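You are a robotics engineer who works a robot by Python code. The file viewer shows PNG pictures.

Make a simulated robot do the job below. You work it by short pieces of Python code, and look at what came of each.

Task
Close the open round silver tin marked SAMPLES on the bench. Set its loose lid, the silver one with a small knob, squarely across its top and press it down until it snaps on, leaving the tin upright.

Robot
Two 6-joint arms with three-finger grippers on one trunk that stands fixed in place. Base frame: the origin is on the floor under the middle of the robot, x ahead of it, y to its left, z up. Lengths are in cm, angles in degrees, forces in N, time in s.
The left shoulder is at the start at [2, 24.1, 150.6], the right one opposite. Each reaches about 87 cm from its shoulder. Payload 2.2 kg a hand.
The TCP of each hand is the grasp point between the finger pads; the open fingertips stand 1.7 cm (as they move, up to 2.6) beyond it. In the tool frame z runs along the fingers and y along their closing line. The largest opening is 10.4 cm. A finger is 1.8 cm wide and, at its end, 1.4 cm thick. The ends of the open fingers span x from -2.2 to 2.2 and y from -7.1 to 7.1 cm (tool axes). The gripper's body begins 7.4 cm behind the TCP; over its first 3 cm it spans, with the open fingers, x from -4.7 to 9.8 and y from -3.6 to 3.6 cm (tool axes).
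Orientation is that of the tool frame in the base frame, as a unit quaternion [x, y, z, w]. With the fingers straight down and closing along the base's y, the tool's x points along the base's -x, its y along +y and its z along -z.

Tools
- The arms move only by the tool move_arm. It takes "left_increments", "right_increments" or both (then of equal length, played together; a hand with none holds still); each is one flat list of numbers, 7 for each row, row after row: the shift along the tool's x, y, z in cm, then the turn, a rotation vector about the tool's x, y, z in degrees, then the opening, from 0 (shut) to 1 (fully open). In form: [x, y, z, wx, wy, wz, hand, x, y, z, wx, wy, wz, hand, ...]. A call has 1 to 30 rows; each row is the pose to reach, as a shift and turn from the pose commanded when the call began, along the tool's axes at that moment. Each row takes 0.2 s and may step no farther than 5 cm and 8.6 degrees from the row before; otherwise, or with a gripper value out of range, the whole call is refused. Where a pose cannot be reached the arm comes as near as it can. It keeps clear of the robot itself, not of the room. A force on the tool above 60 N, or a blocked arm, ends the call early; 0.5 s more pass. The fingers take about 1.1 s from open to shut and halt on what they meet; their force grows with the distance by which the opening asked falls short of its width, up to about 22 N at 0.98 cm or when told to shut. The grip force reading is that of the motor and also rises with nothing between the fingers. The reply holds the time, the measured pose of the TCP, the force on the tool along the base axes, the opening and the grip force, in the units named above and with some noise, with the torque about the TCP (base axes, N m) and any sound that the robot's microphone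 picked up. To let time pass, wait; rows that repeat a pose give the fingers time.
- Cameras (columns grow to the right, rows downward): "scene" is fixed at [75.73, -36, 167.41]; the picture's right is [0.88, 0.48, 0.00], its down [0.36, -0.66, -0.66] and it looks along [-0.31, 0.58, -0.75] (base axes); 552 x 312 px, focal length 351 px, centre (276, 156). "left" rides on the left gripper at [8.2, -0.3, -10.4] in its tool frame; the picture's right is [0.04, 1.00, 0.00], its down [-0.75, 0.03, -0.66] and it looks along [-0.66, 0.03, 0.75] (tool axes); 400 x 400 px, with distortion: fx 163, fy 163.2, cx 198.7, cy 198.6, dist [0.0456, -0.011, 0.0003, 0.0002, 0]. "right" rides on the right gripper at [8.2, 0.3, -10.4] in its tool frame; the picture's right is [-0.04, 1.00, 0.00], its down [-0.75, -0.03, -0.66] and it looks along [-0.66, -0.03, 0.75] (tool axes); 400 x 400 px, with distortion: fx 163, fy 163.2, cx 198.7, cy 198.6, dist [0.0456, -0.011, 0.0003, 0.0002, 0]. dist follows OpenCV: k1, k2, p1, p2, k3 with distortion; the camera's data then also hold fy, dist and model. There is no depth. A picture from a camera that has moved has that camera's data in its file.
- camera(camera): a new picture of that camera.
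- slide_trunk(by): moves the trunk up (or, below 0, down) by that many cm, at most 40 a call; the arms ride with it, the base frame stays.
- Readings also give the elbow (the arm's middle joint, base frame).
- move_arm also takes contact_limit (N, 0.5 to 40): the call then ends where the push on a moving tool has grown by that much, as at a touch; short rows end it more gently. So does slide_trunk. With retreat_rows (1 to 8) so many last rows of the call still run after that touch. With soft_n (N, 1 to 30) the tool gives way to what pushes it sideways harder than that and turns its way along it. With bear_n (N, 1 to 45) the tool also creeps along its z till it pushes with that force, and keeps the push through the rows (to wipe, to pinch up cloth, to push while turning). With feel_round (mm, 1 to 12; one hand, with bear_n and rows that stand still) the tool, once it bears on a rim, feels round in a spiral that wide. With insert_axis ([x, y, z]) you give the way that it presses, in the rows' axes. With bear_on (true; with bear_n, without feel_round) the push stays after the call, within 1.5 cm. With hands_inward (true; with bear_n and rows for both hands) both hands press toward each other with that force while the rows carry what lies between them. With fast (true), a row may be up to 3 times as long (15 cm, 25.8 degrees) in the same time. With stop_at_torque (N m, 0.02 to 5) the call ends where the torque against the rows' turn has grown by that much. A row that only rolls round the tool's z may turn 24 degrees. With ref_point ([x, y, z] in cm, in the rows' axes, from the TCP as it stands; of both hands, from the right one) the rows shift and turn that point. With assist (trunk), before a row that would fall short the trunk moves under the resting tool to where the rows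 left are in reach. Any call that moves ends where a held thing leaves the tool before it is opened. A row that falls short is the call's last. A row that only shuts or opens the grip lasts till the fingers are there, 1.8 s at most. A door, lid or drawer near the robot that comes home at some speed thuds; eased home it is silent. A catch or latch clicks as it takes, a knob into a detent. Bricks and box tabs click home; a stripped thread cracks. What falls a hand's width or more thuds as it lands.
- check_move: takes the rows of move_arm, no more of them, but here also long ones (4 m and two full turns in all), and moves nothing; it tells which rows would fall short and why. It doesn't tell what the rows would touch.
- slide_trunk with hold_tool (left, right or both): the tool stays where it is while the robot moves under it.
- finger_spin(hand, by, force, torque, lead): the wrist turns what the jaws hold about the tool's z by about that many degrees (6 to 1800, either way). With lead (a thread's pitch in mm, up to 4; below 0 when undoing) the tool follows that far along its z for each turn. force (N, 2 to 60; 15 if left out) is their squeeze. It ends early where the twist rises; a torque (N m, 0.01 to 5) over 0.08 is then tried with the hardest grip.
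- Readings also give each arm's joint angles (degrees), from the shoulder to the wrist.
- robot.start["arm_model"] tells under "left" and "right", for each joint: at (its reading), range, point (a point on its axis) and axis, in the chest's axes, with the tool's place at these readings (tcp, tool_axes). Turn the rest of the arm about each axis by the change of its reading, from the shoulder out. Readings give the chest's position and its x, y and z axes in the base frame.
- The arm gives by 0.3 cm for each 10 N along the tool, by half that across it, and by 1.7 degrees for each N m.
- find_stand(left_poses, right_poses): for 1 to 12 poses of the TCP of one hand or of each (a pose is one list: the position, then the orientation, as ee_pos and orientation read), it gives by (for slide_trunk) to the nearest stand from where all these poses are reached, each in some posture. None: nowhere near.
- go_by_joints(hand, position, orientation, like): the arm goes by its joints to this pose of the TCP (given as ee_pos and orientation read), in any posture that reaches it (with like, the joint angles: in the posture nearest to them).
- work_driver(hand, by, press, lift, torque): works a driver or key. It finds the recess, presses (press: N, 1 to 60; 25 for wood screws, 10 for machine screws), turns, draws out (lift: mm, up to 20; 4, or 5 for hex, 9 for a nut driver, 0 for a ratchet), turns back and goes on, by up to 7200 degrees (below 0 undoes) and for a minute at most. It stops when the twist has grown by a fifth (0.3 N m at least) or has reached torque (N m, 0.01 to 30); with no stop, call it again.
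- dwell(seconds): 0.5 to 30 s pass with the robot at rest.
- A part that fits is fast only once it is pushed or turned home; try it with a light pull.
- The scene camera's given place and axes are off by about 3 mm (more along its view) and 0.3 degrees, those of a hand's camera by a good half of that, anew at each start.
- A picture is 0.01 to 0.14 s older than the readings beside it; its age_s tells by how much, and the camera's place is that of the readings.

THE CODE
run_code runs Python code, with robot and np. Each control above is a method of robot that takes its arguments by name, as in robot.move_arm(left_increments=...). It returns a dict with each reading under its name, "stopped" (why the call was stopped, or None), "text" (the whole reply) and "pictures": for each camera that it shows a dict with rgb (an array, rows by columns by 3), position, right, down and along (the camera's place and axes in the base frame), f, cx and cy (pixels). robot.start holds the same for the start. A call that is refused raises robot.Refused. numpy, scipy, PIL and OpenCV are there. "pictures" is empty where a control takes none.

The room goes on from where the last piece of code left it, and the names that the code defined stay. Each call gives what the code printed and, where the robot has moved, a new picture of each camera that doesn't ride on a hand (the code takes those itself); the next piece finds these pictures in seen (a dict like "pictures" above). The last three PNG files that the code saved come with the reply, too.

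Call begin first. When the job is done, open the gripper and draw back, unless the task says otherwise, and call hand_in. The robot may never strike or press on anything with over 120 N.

Request:
begin()

```text
The code runs in /workdir/runs/start0.
t: 0.0
left_ee_pos: [38.93, 43.99, 111.74]
left_orientation: [0.0, 1.0, 0.001, 0.0]
left_contact_force: [-0.2, -0.2, 0.3]
left_moment: [0.0, -0.01, -0.01]
left_opening: 10.4
left_finger_force: 0.2
left_joint angles: [7.0, 42.4, 0.0, 104.0, 44.5, -107.2, 9.8]
left_elbow: [8.07, 47.18, 125.84]
right_ee_pos: [51.59, -24.09, 111.58]
right_orientation: [0.0, 1.0, 0.0, 0.0]
right_contact_force: [0.0, 0.4, 0.4]
right_moment: [-0.02, 0.03, 0.0]
right_opening: 10.38
right_finger_force: 0.0
right_joint angles: [29.4, 0.0, 0.0, 85.7, 0.0, -115.2, 0.0]
right_elbow: [21.52, -24.06, 121.91]
trunk travel left (down, up): [-69.8, 4.4]
chest position: [0.11, -0.02, 150.63]
chest axes: [[1.0, 0.0, -0.0008], [0.0, 1.0, -0.0001], [0.0008, 0.0001, 1.0]]
at 0 s; pictures: scene
```

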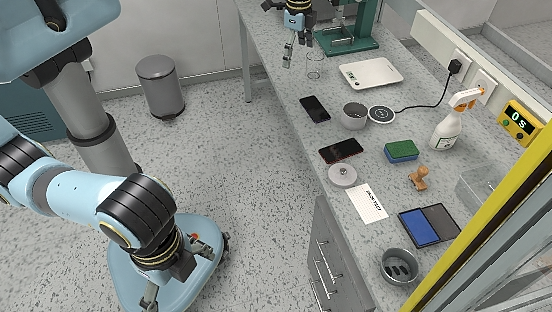

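```python
from PIL import Image
import cv2
print(robot.start.keys())
print(robot.start['arm_model'])
def save(p,name,s=2,crop=None):
    im=Image.fromarray(p['rgb'])
    if crop: im=im.crop(crop)
    im=im.resize((im.width*s,im.height*s),Image.LANCZOS); im.save(name)
P={}
for c in ['scene','left','right']:
    r=robot.camera(camera=c); P[c]=r['pictures'][c]
    print(c,{k:v for k,v in P[c].items() if k!='rgb'})
save(P['scene'],'s.png',4,(270,0,552,312))
save(P['left'],'l.png');save(P['right'],'r.png')
```

```text
dict_keys(['stopped', 'text', 't', 'left_ee_pos', 'left_orientation', 'left_contact_force', 'left_moment', 'left_opening', 'left_finger_force', 'left_joint angles', 'left_elbow', 'right_ee_pos', 'right_orientation', 'right_contact_force', 'right_moment', 'right_opening', 'right_finger_force', 'right_joint angles', 'right_elbow', 'trunk travel left (down, up)', 'chest position', 'chest axes', 'pictures', 'arm_model'])
{'left': {'at': [7.05, 42.39, 0.0, 103.97, 44.46, -107.19, 9.81], 'range': [[-66.0, 170.0], [-23.0, 147.0], [0.0, 0.0], [2.0, 144.0], [-164.0, 164.0], [-115.0, 115.0], [-172.0, 172.0]], 'point': [[1.95, 17.0, 0.03], [1.95, 24.1, 0.03], [2.88, 31.04, -7.52], [8.08, 47.24, -24.75], [18.62, 47.58, -23.82], [38.9, 44.07, -17.44], [38.9, 44.07, -22.94]], 'axis': [[0.0, -1.0, -0.0001], [0.9924, 0.0, 0.123], [0.0, 0.0, 0.0], [0.0829, -0.7385, -0.6691], [-0.9411, 0.1628, -0.2963], [-0.1704, -0.9854, -0.0003], [-0.0009, -0.0001, 1.0]], 'slides': [False, False, False, False, False, False, False], 'tcp': [38.92, 44.07, -38.65], 'tool_axes': [[-1.0, 0.0, -0.0009], [0.0, 1.0, 0.0001], [0.0009, 0.0001, -1.0]]}, 'right': {'at': [29.44, 0.0, 0.0, 85.74, 0.0, -115.15, 0.0], 'range': [[-66.0, 170.0], [-23.0, 147.0], [0.0, 0.0], [2.0, 144.0], [-164.0, 164.0], [-115.0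, 115.0], [-172.0, 172.0]], 'point': [[1.95, -17.04, 0.02], [1.95, -24.14, 0.02], [7.01, -24.14, -8.94], [21.48, -24.14, -28.36], [31.95, -24.14, -26.8], [51.44, -24.14, -17.62], [51.44, -24.14, -23.12]], 'axis': [[0.0, -1.0, -0.0001], [-0.8707, 0.0001, -0.4919], [0.0, 0.0, 0.0], [0.0, -1.0, -0.0001], [0.9048, -0.0001, 0.4259], [0.0, -1.0, -0.0001], [0.0009, 0.0001, -1.0]], 'slides': [False, False, False, False, False, False, False], 'tcp': [51.46, -24.14, -38.84], 'tool_axes': [[-1.0, 0.0001, -0.0009], [0.0001, 1.0, 0.0001], [0.0009, 0.0001, -1.0]]}}
scene {'position': array([ 75.73, -36.  , 167.41]), 'right': array([0.8787, 0.4774, 0.    ]), 'down': array([ 0.3599, -0.6623, -0.6572]), 'along': array([-0.3137,  0.5774, -0.7538]), 'f': 351.3, 'cx': 276.0, 'cy': 156.0, 'age_s': 0.048}
left {'position': array([ 30.7 ,  43.75, 122.28]), 'right': array([-0.0398,  0.9992, -0.0015]), 'down': array([0.7543, 0.031 , 0.6559]), 'along': array([ 0.6554,  0.025 , -0.7549]), 'f': 163.0, 'cx': 198.7, 'cy': 198.6, 'fy': 163.2, 'dist': array([ 0.0456, -0.011 ,  0.0003,  0.0002,  0.    ]), 'model': 'radial', 'age_s': 0.026}
right {'position': array([ 43.34, -23.73, 122.19]), 'right': array([ 0.0403,  0.9992, -0.0017]), 'down': array([ 0.7542, -0.0292,  0.656 ]), 'along': array([ 0.6554, -0.0277, -0.7548]), 'f': 163.0, 'cx': 198.7, 'cy': 198.6, 'fy': 163.2, 'dist': array([ 0.0456, -0.011 ,  0.0003,  0.0002,  0.    ]), 'model': 'radial', 'age_s': 0.026}
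at 0 s; pictures: s.png, l.png, r.png
```

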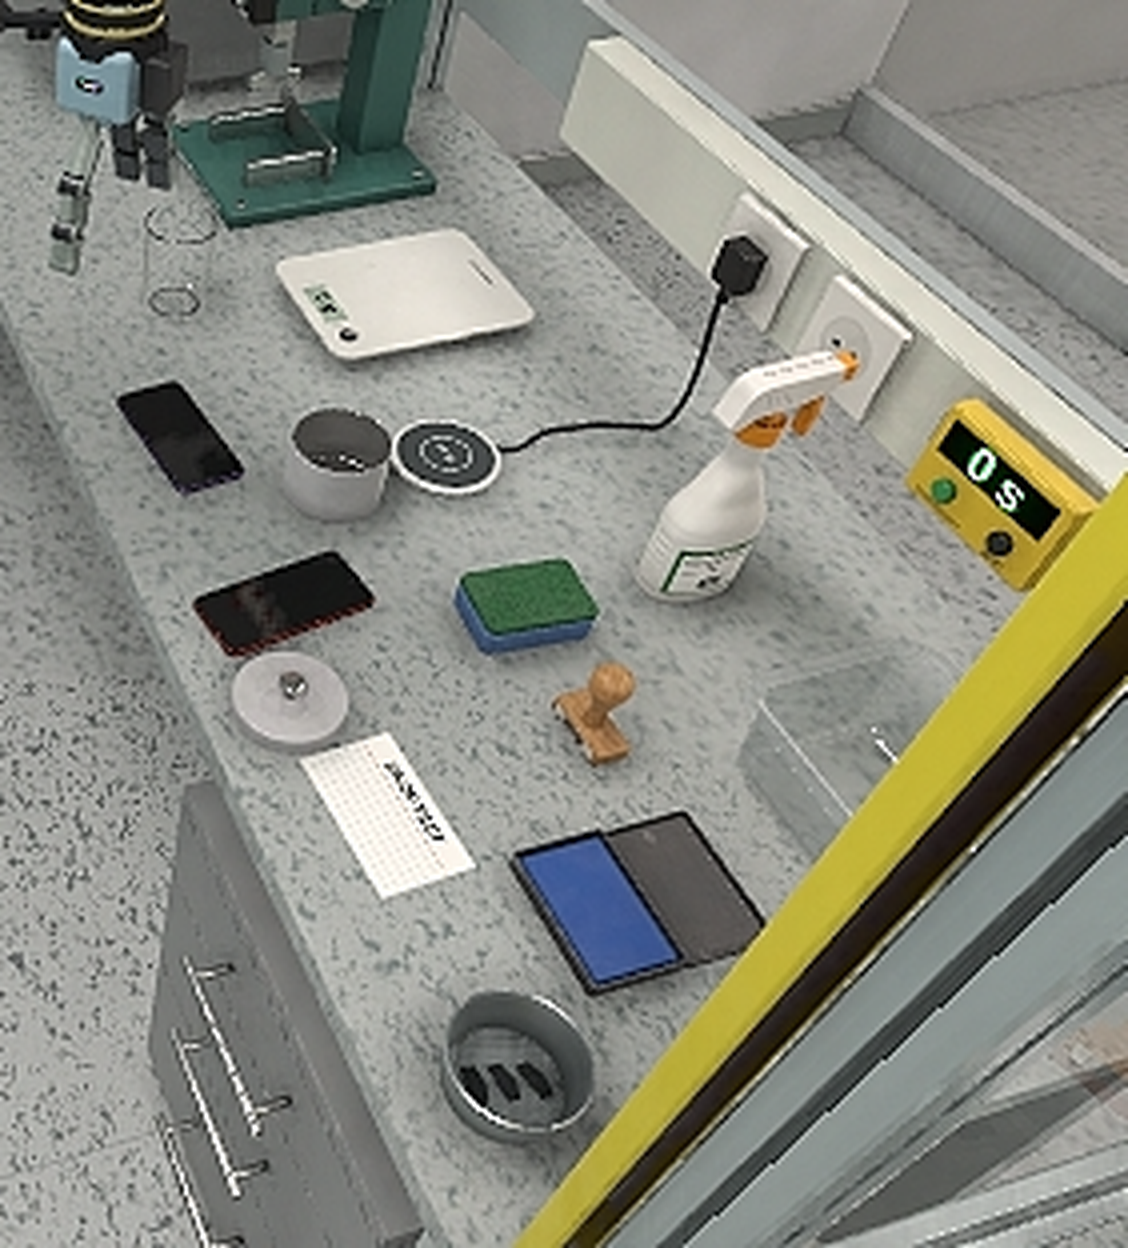

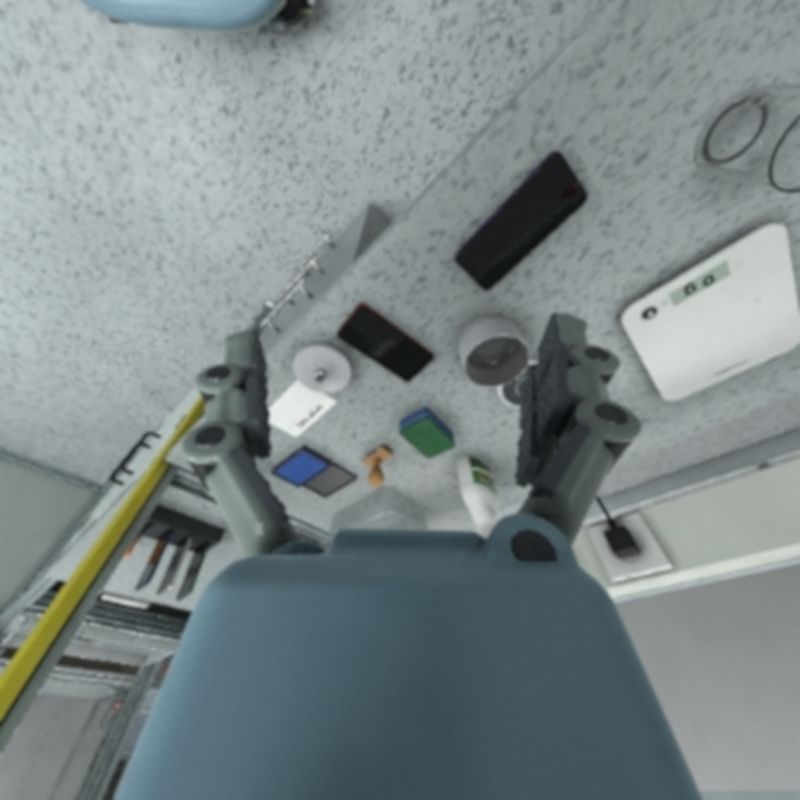

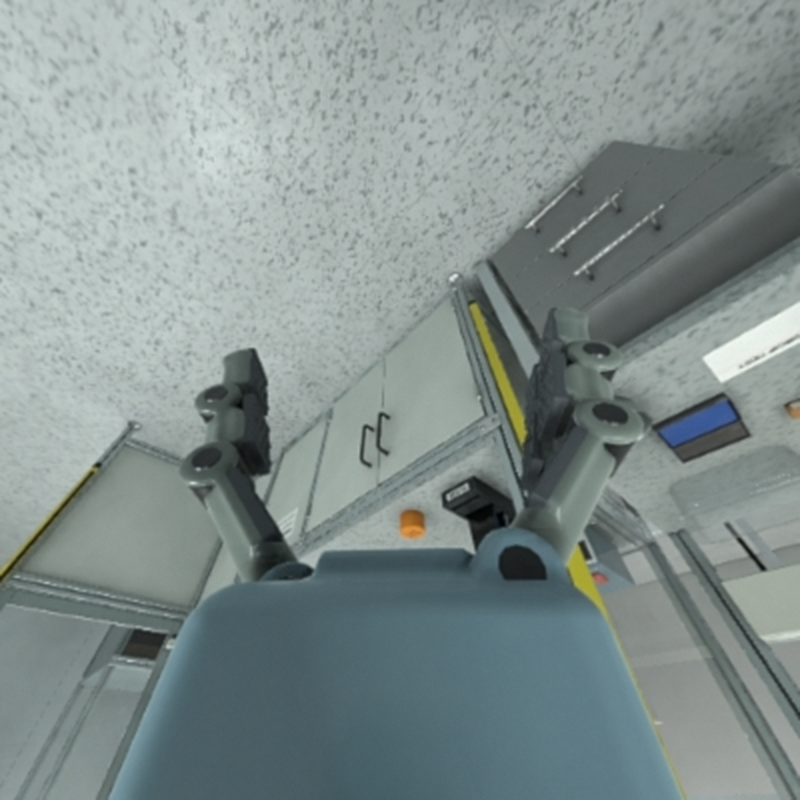

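```python
from scipy.spatial.transform import Rotation as R
def ray(p,u,v):
    if 'dist' in p:
        K=np.array([[p['f'],0,p['cx']],[0,p['fy'],p['cy']],[0,0,1]])
        x,y=cv2.undistortPoints(np.array([[[u,v]]],float),K,np.array(p['dist']))[0,0]
    else:
        x,y=(u-p['cx'])/p['f'],(v-p['cy'])/p['f']
    d=x*np.array(p['right'])+y*np.array(p['down'])+np.array(p['along'])
    return np.array(p['position'],float),d/np.linalg.norm(d)
def proj(p,X):
    X=np.atleast_2d(X)-p['position']
    c=np.stack([X@p['right'],X@p['down'],X@p['along']],1)
    x,y=c[:,0]/c[:,2],c[:,1]/c[:,2]
    if 'dist' in p:
        k1,k2,p1,p2,k3=p['dist']; r2=x*x+y*y; f=1+k1*r2+k2*r2**2+k3*r2**3
        x,y=x*f+2*p1*x*y+p2*(r2+2*x*x), y*f+p1*(r2+2*y*y)+2*p2*x*y
    return np.stack([p['cx']+p['f']*x,p['cy']+p.get('fy',p['f'])*y],1)
def tri(*obs):
    A=np.zeros((3,3));b=np.zeros(3);rs=[]
    for p,u,v in obs:
        o,d=ray(p,u,v);M=np.eye(3)-np.outer(d,d);A+=M;b+=M@o;rs.append((o,M))
    X=np.linalg.solve(A,b)
    return X,[round(float(np.linalg.norm(M@(X-o))),2) for o,M in rs]
def onz(p,u,v,z):
    o,d=ray(p,u,v);return o+d*(z-o[2])/d[2]
print('knob',tri((P['scene'],343,171),(P['left'],160,188)))
print('tin rim',tri((P['scene'],355,109.5),(P['left'],248,180)))
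print('scale button',tri((P['scene'],356.8,83.5),(P['left'],324.5,156.5)))
print('paper corner',tri((P['scene'],345,189.5),(P['left'],148.5,190.5)))
save(P['left'],'l.png',6,(130,130,290,250))
save(P['scene'],'s.png',8,(310,85,410,200))
```

```text
knob (array([61.45838933, 33.21960994, 82.68741288]), [0.16, 0.16])
tin rim (array([55.5564508 , 58.20993174, 85.73059564]), [0.31, 0.31])
scale button (array([49.95867006, 77.78520798, 81.81613968]), [0.19, 0.19])
paper corner (array([64.30498267, 28.72492476, 80.41327915]), [0.07, 0.07])
at 0 s; pictures: l.png, s.png
```

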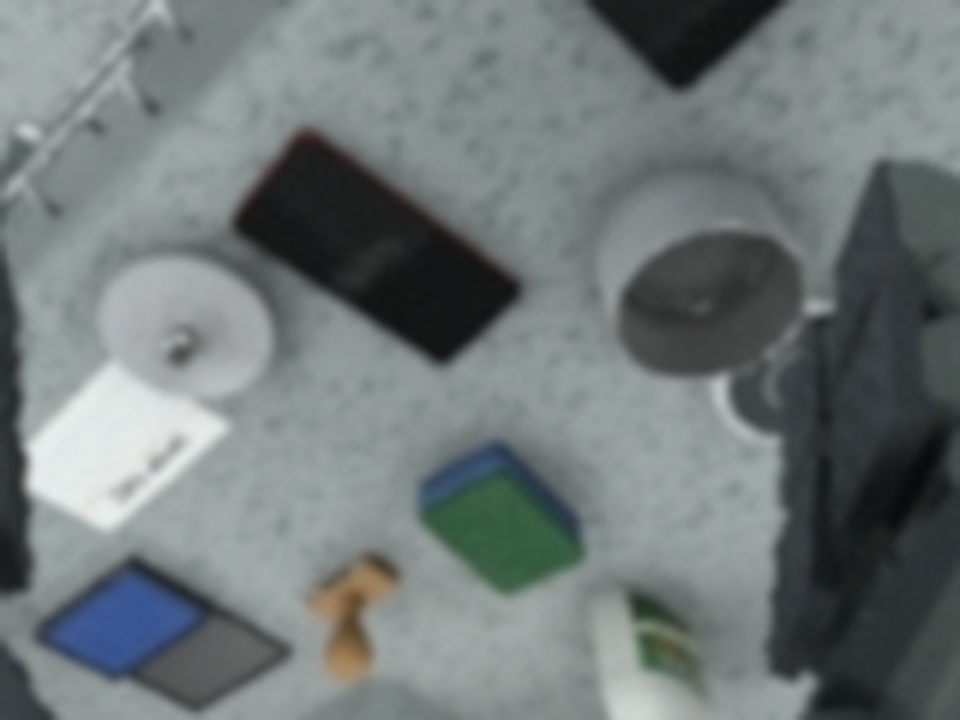

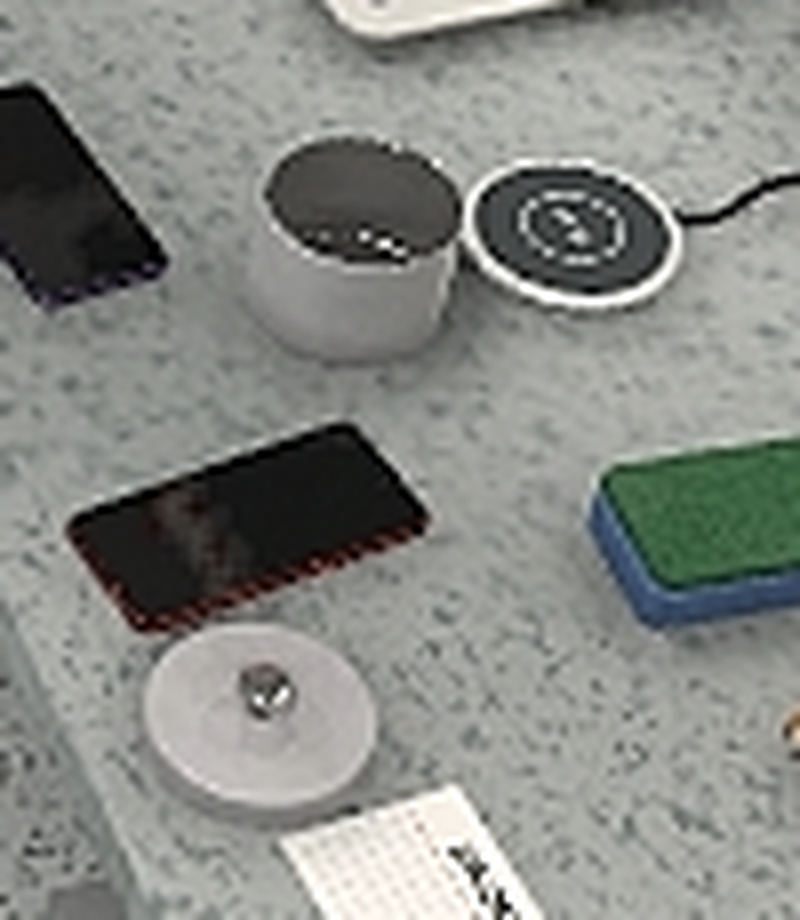

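```python
def qdown(yaw): return (R.from_euler('z',yaw,degrees=True)*R.from_quat([0,1,0,0]))
for yaw in [0,20,45,-20]:
    q=list(qdown(yaw).as_quat())
    r=robot.find_stand(left_poses=[[61.5,33.2,82]+q,[55.5,58.2,87]+q,[55.5,58.2,100]+q,[61.5,33.2,100]+q])
    print(yaw,r['text'])
for uv in [(245,30),(290,130),(320,190),(378,310),(400,266),(315,75),(445,143),(402,152)]:
    print(uv,onz(P['scene'],*uv,80).round(1))
```

```text
0 by: None
20 by: None
45 by: None
-20 by: None
(245, 30) [-12.1  94.4  80. ]
(290, 130) [37.9 44.  80. ]
(320, 190) [57.7 25.3 80. ]
(378, 310) [84.1 -0.3 80. ]
(400, 266) [85.7 13.1 80. ]
(315, 75) [32.3 77.7 80. ]
(445, 143) [87.2 63.6 80. ]
(402, 152) [75.4 52.6 80. ]
at 0 s; pictures: scene
```

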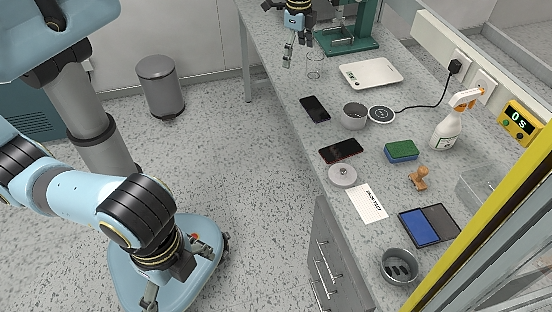

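```python
for pos in [[61.5,33.2,82],[61.5,33.2,92],[61.5,33.2,100],[55.5,58.2,87],[55.5,58.2,92],[55.5,58.2,100]]:
    out=[]
    for yaw in [0,35,90,-60]:
        q=list(qdown(yaw).as_quat())
        r=robot.find_stand(left_poses=[pos+q])
        out.append(r['text'])
    print(pos,out)
print(r)
```

```text
[61.5, 33.2, 82] ['by: -30.0', 'by: -30.0', 'by: -30.0', 'by: -30.0']
[61.5, 33.2, 92] ['by: -20.0', 'by: -20.0', 'by: -20.0', 'by: -20.0']
[61.5, 33.2, 100] ['by: -20.0', 'by: -20.0', 'by: -20.0', 'by: -20.0']
[55.5, 58.2, 87] ['by: -50.0', 'by: -50.0', 'by: -50.0', 'by: -50.0']
[55.5, 58.2, 92] ['by: -50.0', 'by: -50.0', 'by: -50.0', 'by: -50.0']
[55.5, 58.2, 100] ['by: -30.0', 'by: -30.0', 'by: -30.0', 'by: -30.0']
{'stopped': None, 'text': 'by: -30.0', 'by': -30.0, 'pictures': {}}
at 0 s; pictures: scene
```

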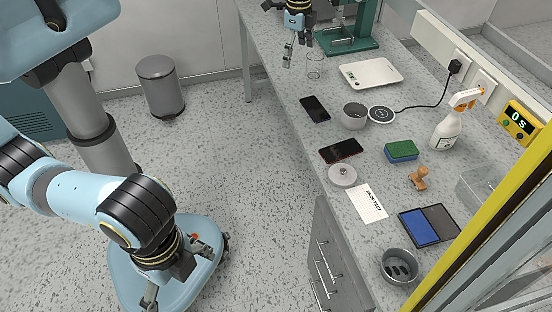

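```python
q=list(qdown(20).as_quat())
def fs(*ps,q=q): return robot.find_stand(left_poses=[list(p)+list(q) for p in ps])['by']
print(fs([61.5,33.2,82],[55.5,58.2,87]), fs([61.5,33.2,82],[55.5,58.2,100]),fs([61.5,33.2,92],[55.5,58.2,87]),fs([55.5,58.2,87],[55.5,58.2,100]),fs([55.5,58.2,87],[55.5,58.2,95]))
for z in [84,87,89,92,94,96,98]:
    print(z,[fs([55.5+d*0.84,58.2+d*0.54,z]) for d in (-4,-2,-1,0,1,2,4)])
```

```text
None -30.0 None -40.0 -50.0
84 [-50.0, -60.0, -60.0, -60.0, -60.0, -60.0, -60.0]
87 [-50.0, -50.0, -50.0, -50.0, -50.0, -50.0, None]
89 [-50.0, -50.0, -50.0, -50.0, -50.0, -50.0, None]
92 [-40.0, -50.0, -50.0, -50.0, -50.0, -50.0, None]
94 [-40.0, -40.0, -40.0, -40.0, -40.0, -50.0, None]
96 [-40.0, -40.0, -40.0, -40.0, -40.0, None, None]
98 [-40.0, -40.0, -40.0, -40.0, -40.0, None, None]
at 0 s; pictures: scene
```

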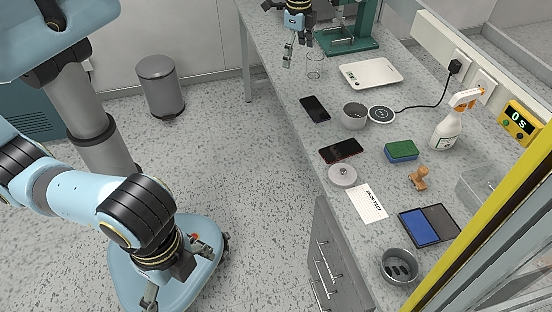

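```python
r=robot.slide_trunk(by=-10); print(r['text'])
S=r
```

```text
t: 1.8
left_ee_pos: [39.06, 44.11, 102.03]
left_orientation: [0.0, 1.0, 0.001, 0.0]
left_contact_force: [-0.1, -0.4, -0.3]
left_moment: [0.01, 0.05, 0.01]
left_opening: 10.4
left_finger_force: 0.1
left_joint angles: [7.2, 42.7, 0.0, 104.3, 44.8, -107.2, 10.1]
left_elbow: [8.21, 47.49, 115.79]
right_ee_pos: [51.64, -24.11, 101.62]
right_orientation: [0.0, 1.0, 0.0, 0.0]
right_contact_force: [-0.2, 0.2, 0.4]
right_moment: [0.02, -0.03, -0.03]
right_opening: 10.38
right_finger_force: 0.0
right_joint angles: [29.7, 0.0, 0.0, 86.0, 0.0, -115.3, 0.0]
right_elbow: [21.52, -23.96, 112.43]
trunk travel left (down, up): [-59.8, 14.4]
chest position: [0.12, 0.06, 140.44]
chest axes: [[1.0, 0.0, -0.0048], [0.0, 1.0, -0.0001], [0.0048, 0.0001, 1.0]]
at 2 s; pictures: scene
```

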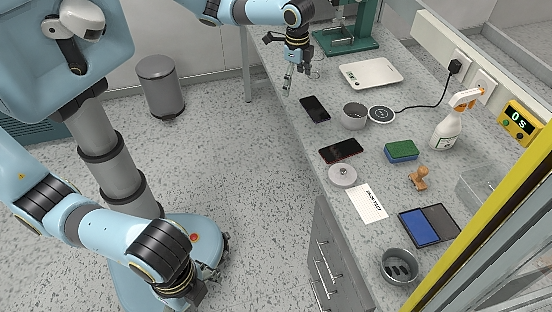

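```python
def pose(r,h='left'): return np.array(r[h+'_ee_pos'],float),R.from_quat(r[h+'_orientation'])
def mkrows(p0,R0,p1,R1,op,step=2.5,astep=5,n=None):
    d=R0.inv().apply(np.array(p1,float)-p0); w=(R0.inv()*R1).as_rotvec(degrees=True)
    if n is None: n=int(max(1,np.ceil(np.linalg.norm(d)/step),np.ceil(np.linalg.norm(w)/astep)))
    rows=[]
    for i in range(1,n+1):
        s=i/n; rows+=list(d*s)+list(w*s)+[op]
    return [float(x) for x in rows]
OP=1.0
def brief(r,h='left'):
    p,Rm=pose(r,h)
    print('t',r['t'],'stop',r['stopped'],'pos',p,'tilt',Rm.apply([0,0,1]).round(3),'yaw',round(np.degrees(np.arctan2(*(-Rm.apply([1,0,0]))[[1,0]])),1),'F',r[h+'_contact_force'],'M',r[h+'_moment'],'op',r[h+'_opening'],'gf',r[h+'_finger_force'],'J',r[h+'_joint angles'],'elbow',r[h+'_elbow'],'chest',r['chest position'])
    extra=[l for l in r['text'].split('\n') if not l.startswith(('t:','left_','right_','trunk','chest'))]
    if extra: print('  >>',extra)
def goto(p1,R1=None,op=None,step=2.5,astep=5,check=False,n=None,**kw):
    global S,OP
    p0,R0=pose(S)
    if R1 is None: R1=R0
    if op is not None: OP=op
    rows=mkrows(p0,R0,p1,R1,OP,step,astep,n)
    if check:
        c=robot.check_move(left_increments=rows); print(c['text']); return c
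    S=robot.move_arm(left_increments=rows,**kw); brief(S); return S
def cam(c='left'): return robot.camera(camera=c)['pictures'][c]
goto([50,38,101],qdown(10),check=True)
goto([50,38,101],qdown(10))
L1=cam(); save(L1,'l.png',3)
```

```text
every row is in reach
t 3.5 stop None pos [ 50.05  37.99 100.78] tilt [-0.002  0.002 -1.   ] yaw 9.9 F [0.1, 0.3, 0.6] M [-0.02, 0.02, 0.01] op 10.4 gf 0.1 J [27.3, 19.9, 0.0, 84.0, 18.8, -111.4, 7.7] elbow [19.67, 35.89, 113.08] chest [0.13, 0.09, 140.44]
  >> ["left joints allow a turn about the tool's z of: [180.0, -160.0]"]
at 4 s; pictures: scene, l.png
```

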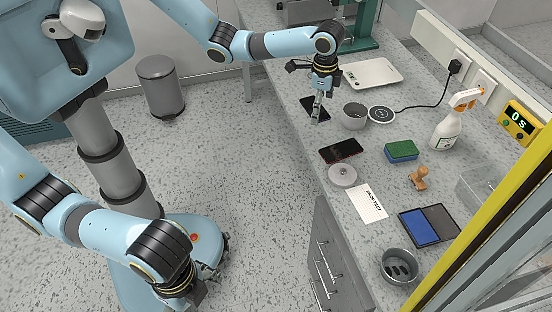

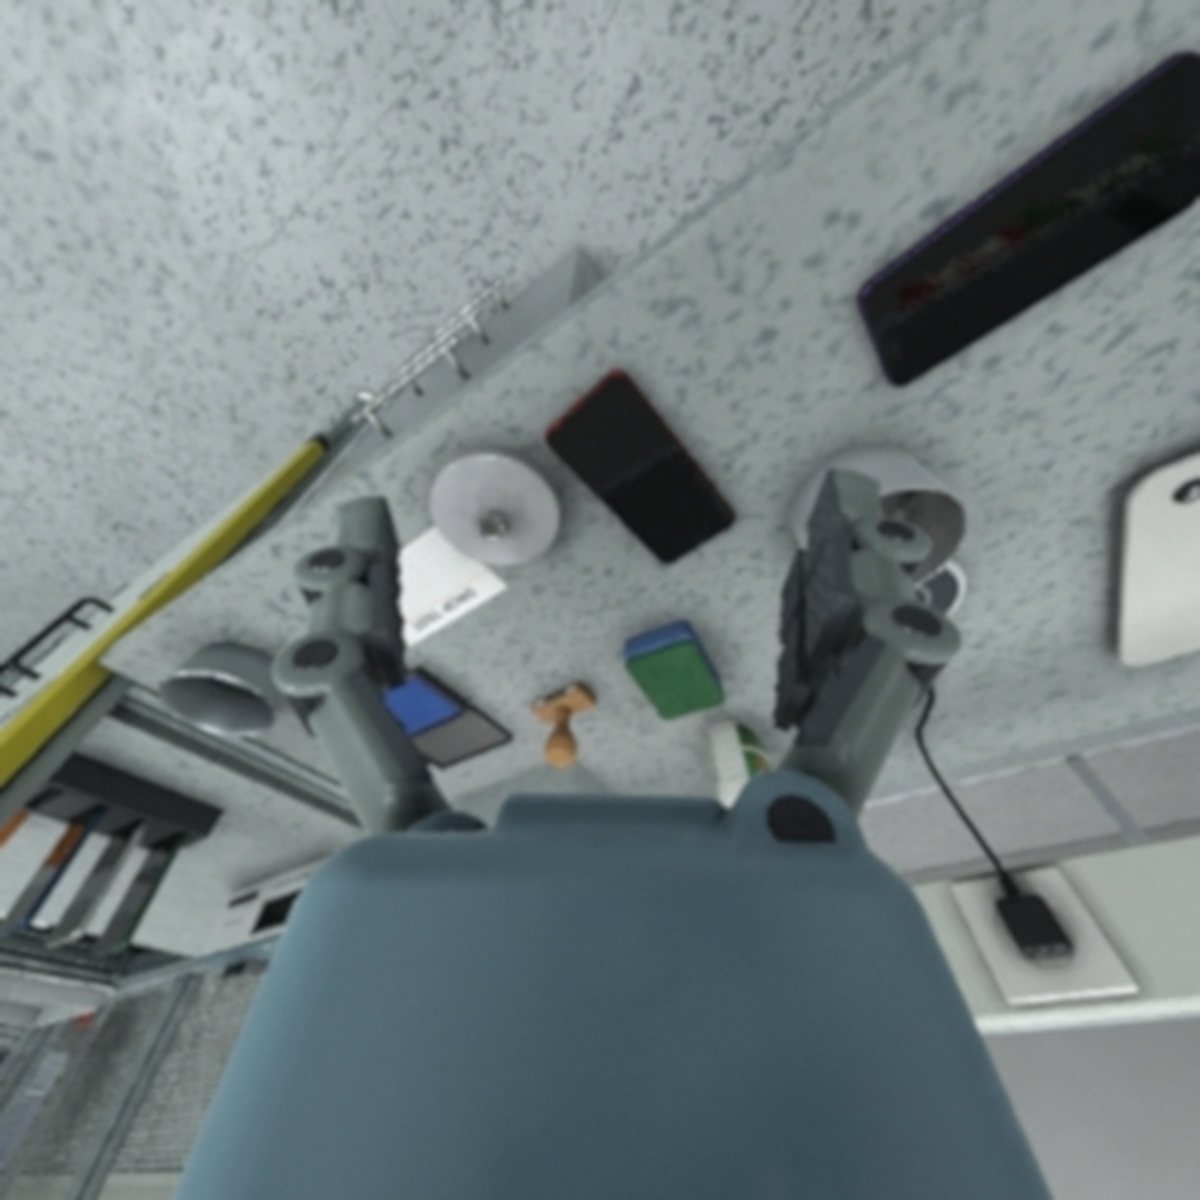

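```python
goto([50,50,100],qdown(40),check=True)
goto([50,50,100],qdown(40))
L2=cam(); save(L2,'l.png',3)
S=robot.slide_trunk(by=-6); brief(S)
L3=cam(); save(L3,'l2.png',3)
```

```text
every row is in reach
t 5.4 stop None pos [ 50.1   50.06 100.03] tilt [ 0.005 -0.009 -1.   ] yaw 40.3 F [0.2, -0.2, -0.1] M [0.03, -0.03, -0.01] op 10.4 gf 0.2 J [30.3, 32.7, 0.0, 69.7, 29.1, -102.2, 29.3] elbow [19.16, 42.72, 116.98] chest [0.15, 0.08, 140.44]
  >> ["left joints allow a turn about the tool's z of: [200.0, -140.0]"]
t 6.7 stop None pos [49.83 50.   94.07] tilt [ 0.004 -0.005 -1.   ] yaw 40.2 F [-0.6, 0.0, 0.6] M [0.02, 0.03, 0.01] op 10.4 gf 0.0 J [30.0, 32.8, 0.0, 70.2, 29.3, -102.0, 29.4] elbow [19.06, 42.92, 111.09] chest [0.35, -0.08, 134.91]
at 7 s; pictures: scene, l.png, l2.png
```

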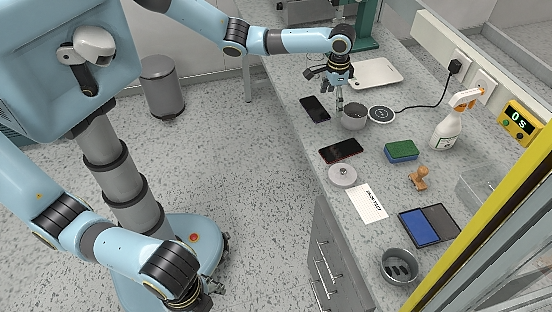

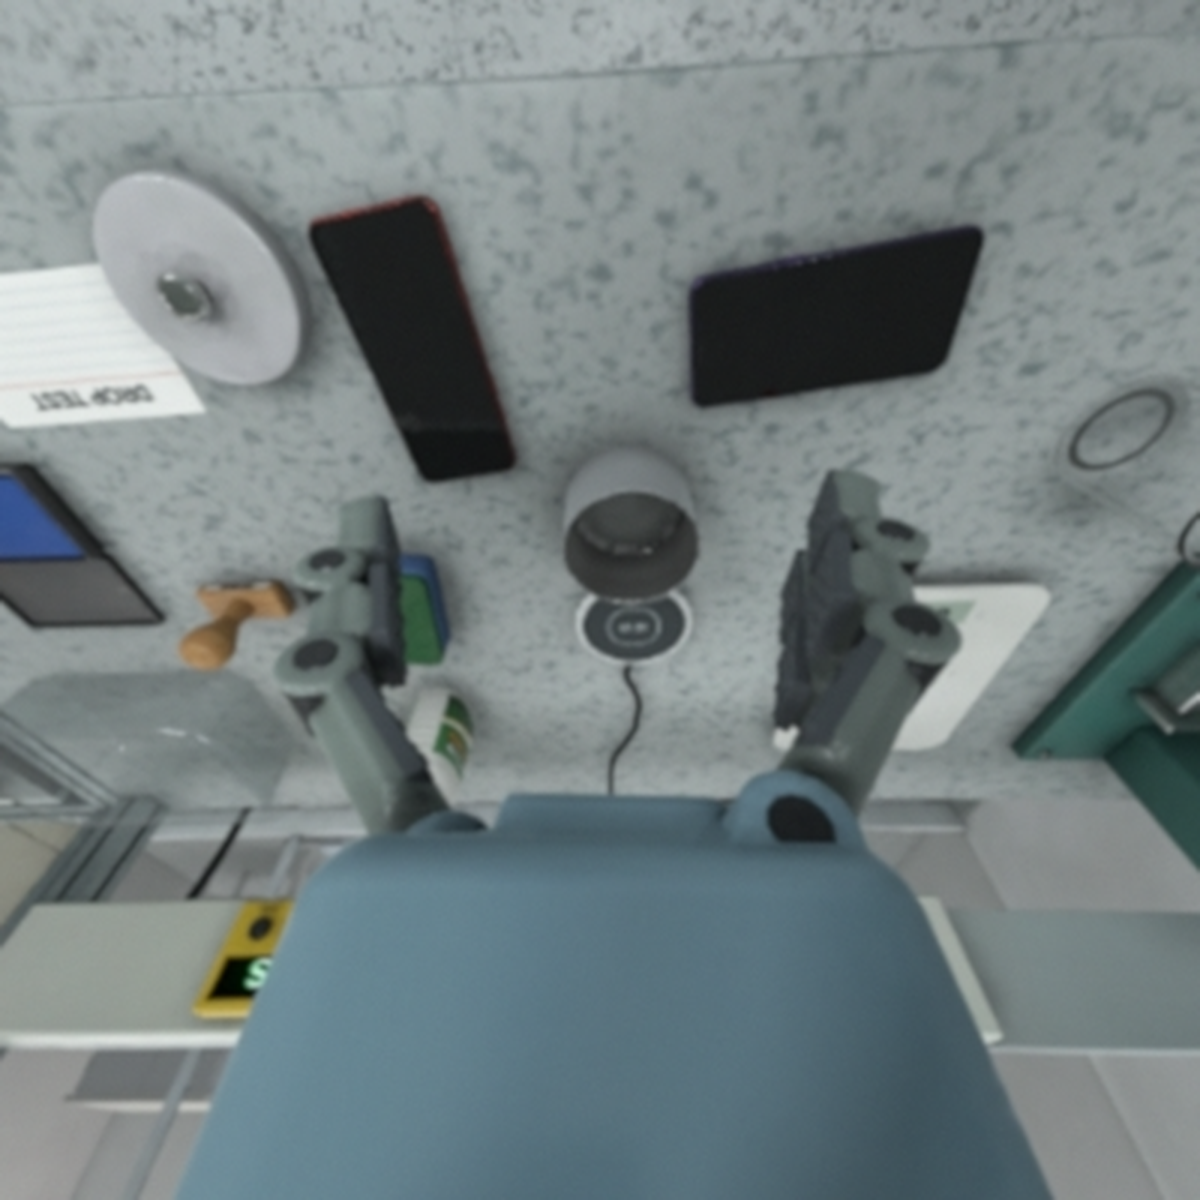

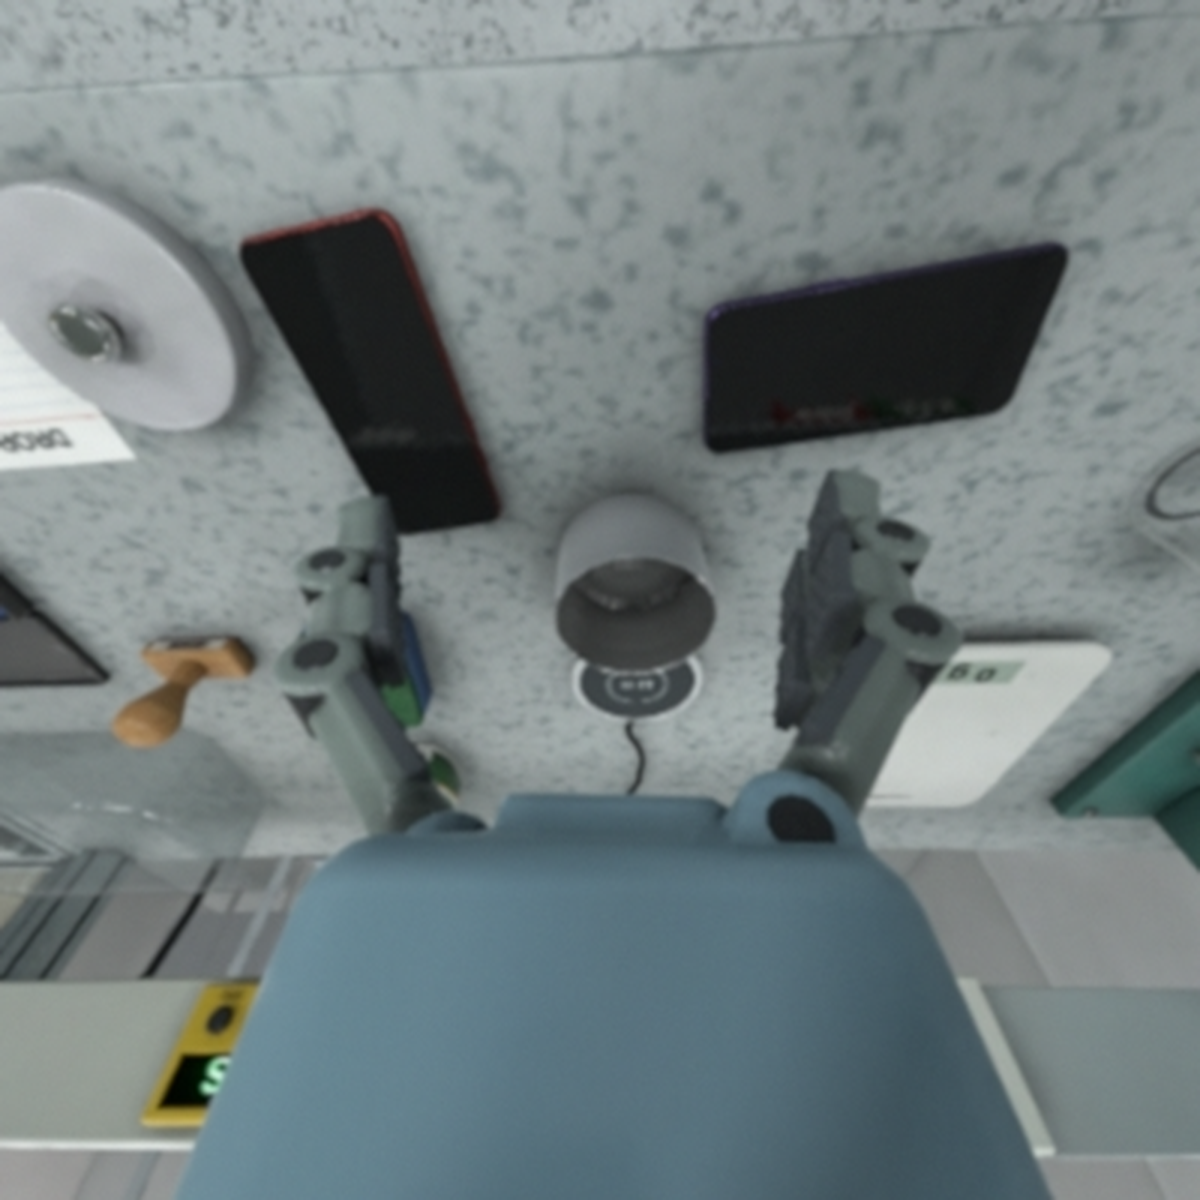

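```python
S=robot.slide_trunk(by=-10,hold_tool='left'); brief(S); print(S['chest axes'])
for p in ([55.5,58.2,94],[55.5,58.2,87],[61.5,33.2,82]):
    goto(p,qdown(40),check=True)
```

```text
t 8.7 stop None pos [49.81 50.11 94.13] tilt [ 0.006 -0.004 -1.   ] yaw 40.2 F [-0.7, 0.8, 0.2] M [0.02, -0.04, -0.02] op 10.4 gf 0.0 J [34.7, 37.4, 0.0, 79.9, 34.5, -114.3, 33.6] elbow [20.37, 45.2, 104.44] chest [0.87, 0.01, 125.68]
  >> ['left hand out of reach, approached as far as the arm can: row 1']
[[0.9994, 0.0, -0.0348], [0.0, 1.0, -0.0002], [0.0348, 0.0002, 0.9994]]
every row is in reach
every row is in reach
every row is in reach
at 9 s; pictures: scene
```

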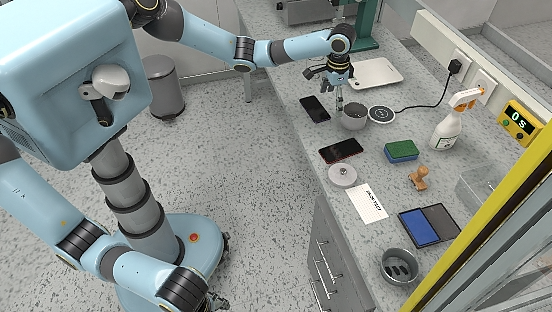

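```python
T=[]
goto([55.5,58.2,94],qdown(40)); T.append(cam())
goto([55.5,58.2,94],qdown(130),astep=8); T.append(cam())
save(T[0],'t0.png',5,(110,70,310,270)); save(T[1],'t1.png',5,(110,70,310,270))
```

```text
t 10.0 stop None pos [55.52 57.93 93.65] tilt [-0.004 -0.006 -1.   ] yaw 40.1 F [0.2, -0.2, -0.9] M [0.04, -0.02, -0.01] op 10.4 gf 0.0 J [55.3, 34.9, 0.0, 43.7, 20.6, -101.9, 15.2] elbow [27.19, 43.74, 111.26] chest [0.87, 0.01, 125.67]
  >> ["left joints allow a turn about the tool's z of: [180.0, -150.0]"]
t 12.9 stop None pos [55.55 58.32 94.25] tilt [ 0.004  0.009 -1.   ] yaw 129.7 F [0.3, 0.5, -0.4] M [-0.04, -0.02, 0.01] op 10.4 gf 0.1 J [55.4, 35.2, 0.0, 44.3, 20.3, -101.8, 104.7] elbow [27.26, 44.09, 111.45] chest [0.88, 0.01, 125.67]
  >> ["left joints allow a turn about the tool's z of: [270.0, -60.0]"]
at 13 s; pictures: scene, t0.png, t1.png
```

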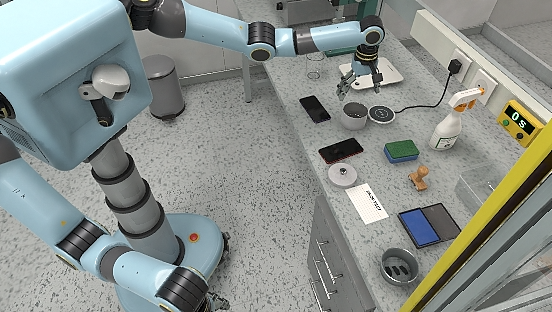

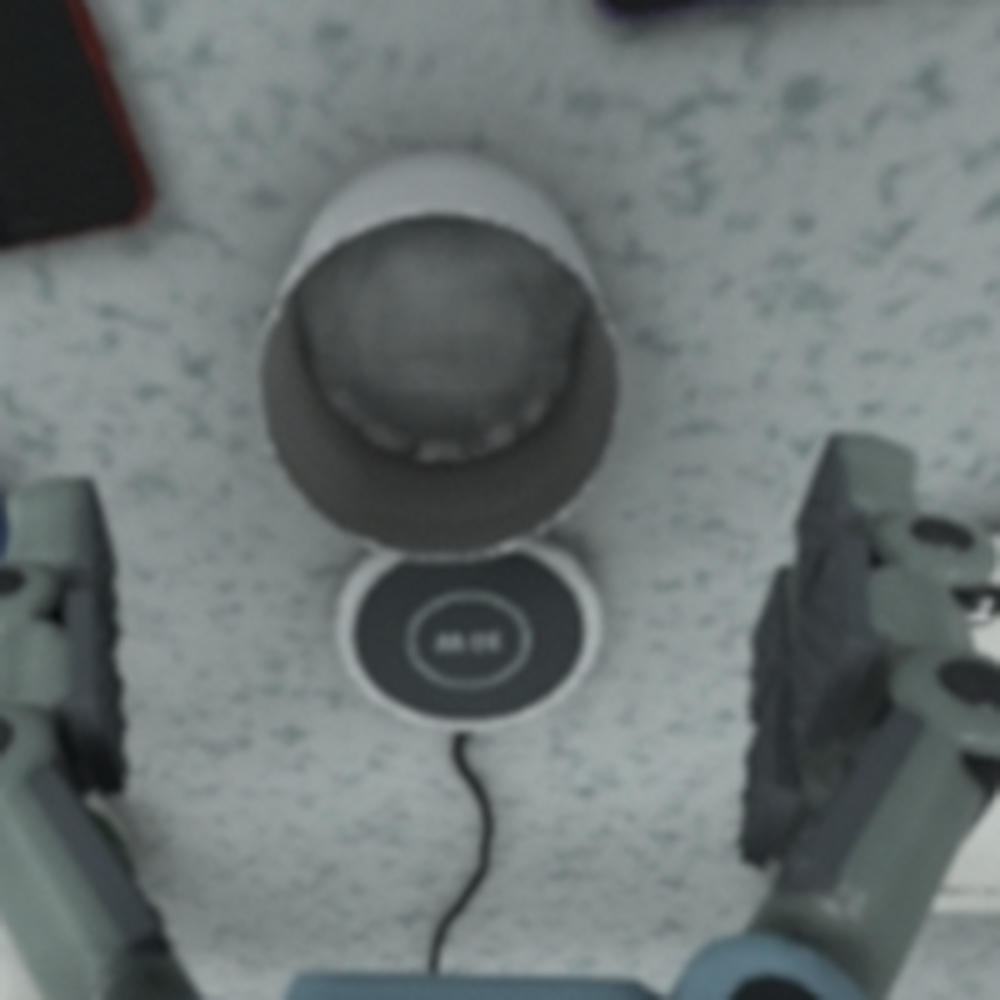

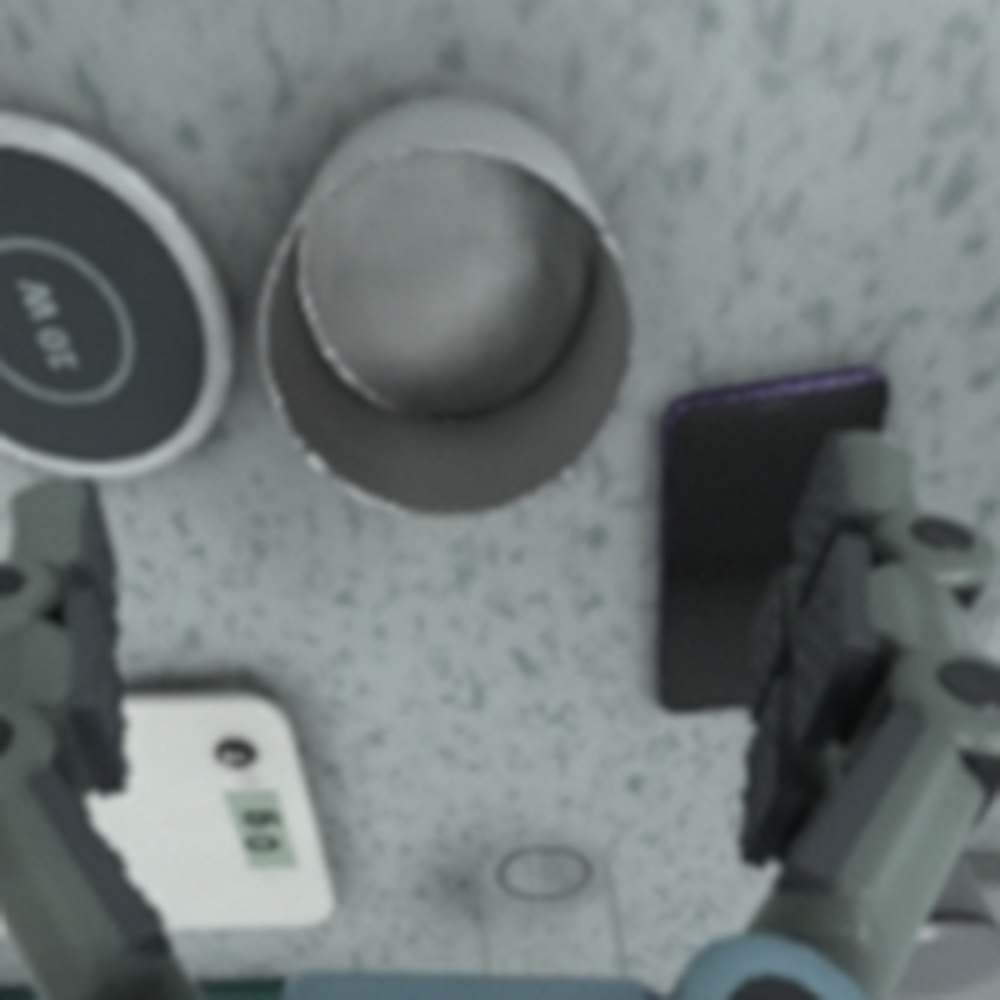

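```python
goto([55.5,58.2,94],qdown(40),astep=8); T.append(cam())
goto([55.5,58.2,94],qdown(-50),astep=8); T.append(cam())
goto([55.5,58.2,94],qdown(-135),astep=8); T.append(cam())
save(T[3],'t0.png',5,(110,70,310,270)); save(T[4],'t1.png',5,(110,70,310,270)); save(T[4],'t2.png',3)
```

```text
t 15.7 stop None pos [55.29 58.21 94.05] tilt [-0.006 -0.002 -1.   ] yaw 40.0 F [0.4, -1.0, 0.6] M [-0.02, -0.03, 0.01] op 10.4 gf 0.1 J [55.5, 35.1, 0.0, 43.7, 20.5, -102.1, 14.8] elbow [27.34, 43.94, 111.37] chest [0.88, 0.01, 125.67]
  >> ["left joints allow a turn about the tool's z of: [180.0, -150.0]"]
t 18.5 stop None pos [55.69 58.22 93.99] tilt [-0.002  0.001 -1.   ] yaw -49.9 F [-0.6, 0.0, -0.2] M [-0.04, 0.0, 0.0] op 10.4 gf 0.0 J [56.1, 34.8, 0.0, 42.6, 19.9, -101.3, -75.3] elbow [27.81, 43.99, 111.68] chest [0.88, 0.01, 125.67]
  >> ["left joints allow a turn about the tool's z of: [90.0, -240.0]"]
t 21.3 stop None pos [55.45 58.23 93.98] tilt [ 0.003 -0.001 -1.   ] yaw -134.8 F [0.1, 1.2, -0.7] M [0.01, 0.01, 0.0] op 10.4 gf 0.1 J [55.4, 35.1, 0.0, 43.9, 20.6, -101.8, -159.9] elbow [27.27, 43.74, 111.39] chest [0.88, 0.01, 125.67]
  >> ["left joints allow a turn about the tool's z of: [10.0, -330.0]"]
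at 21 s; pictures: scene, t0.png, t1.png, t2.png
```

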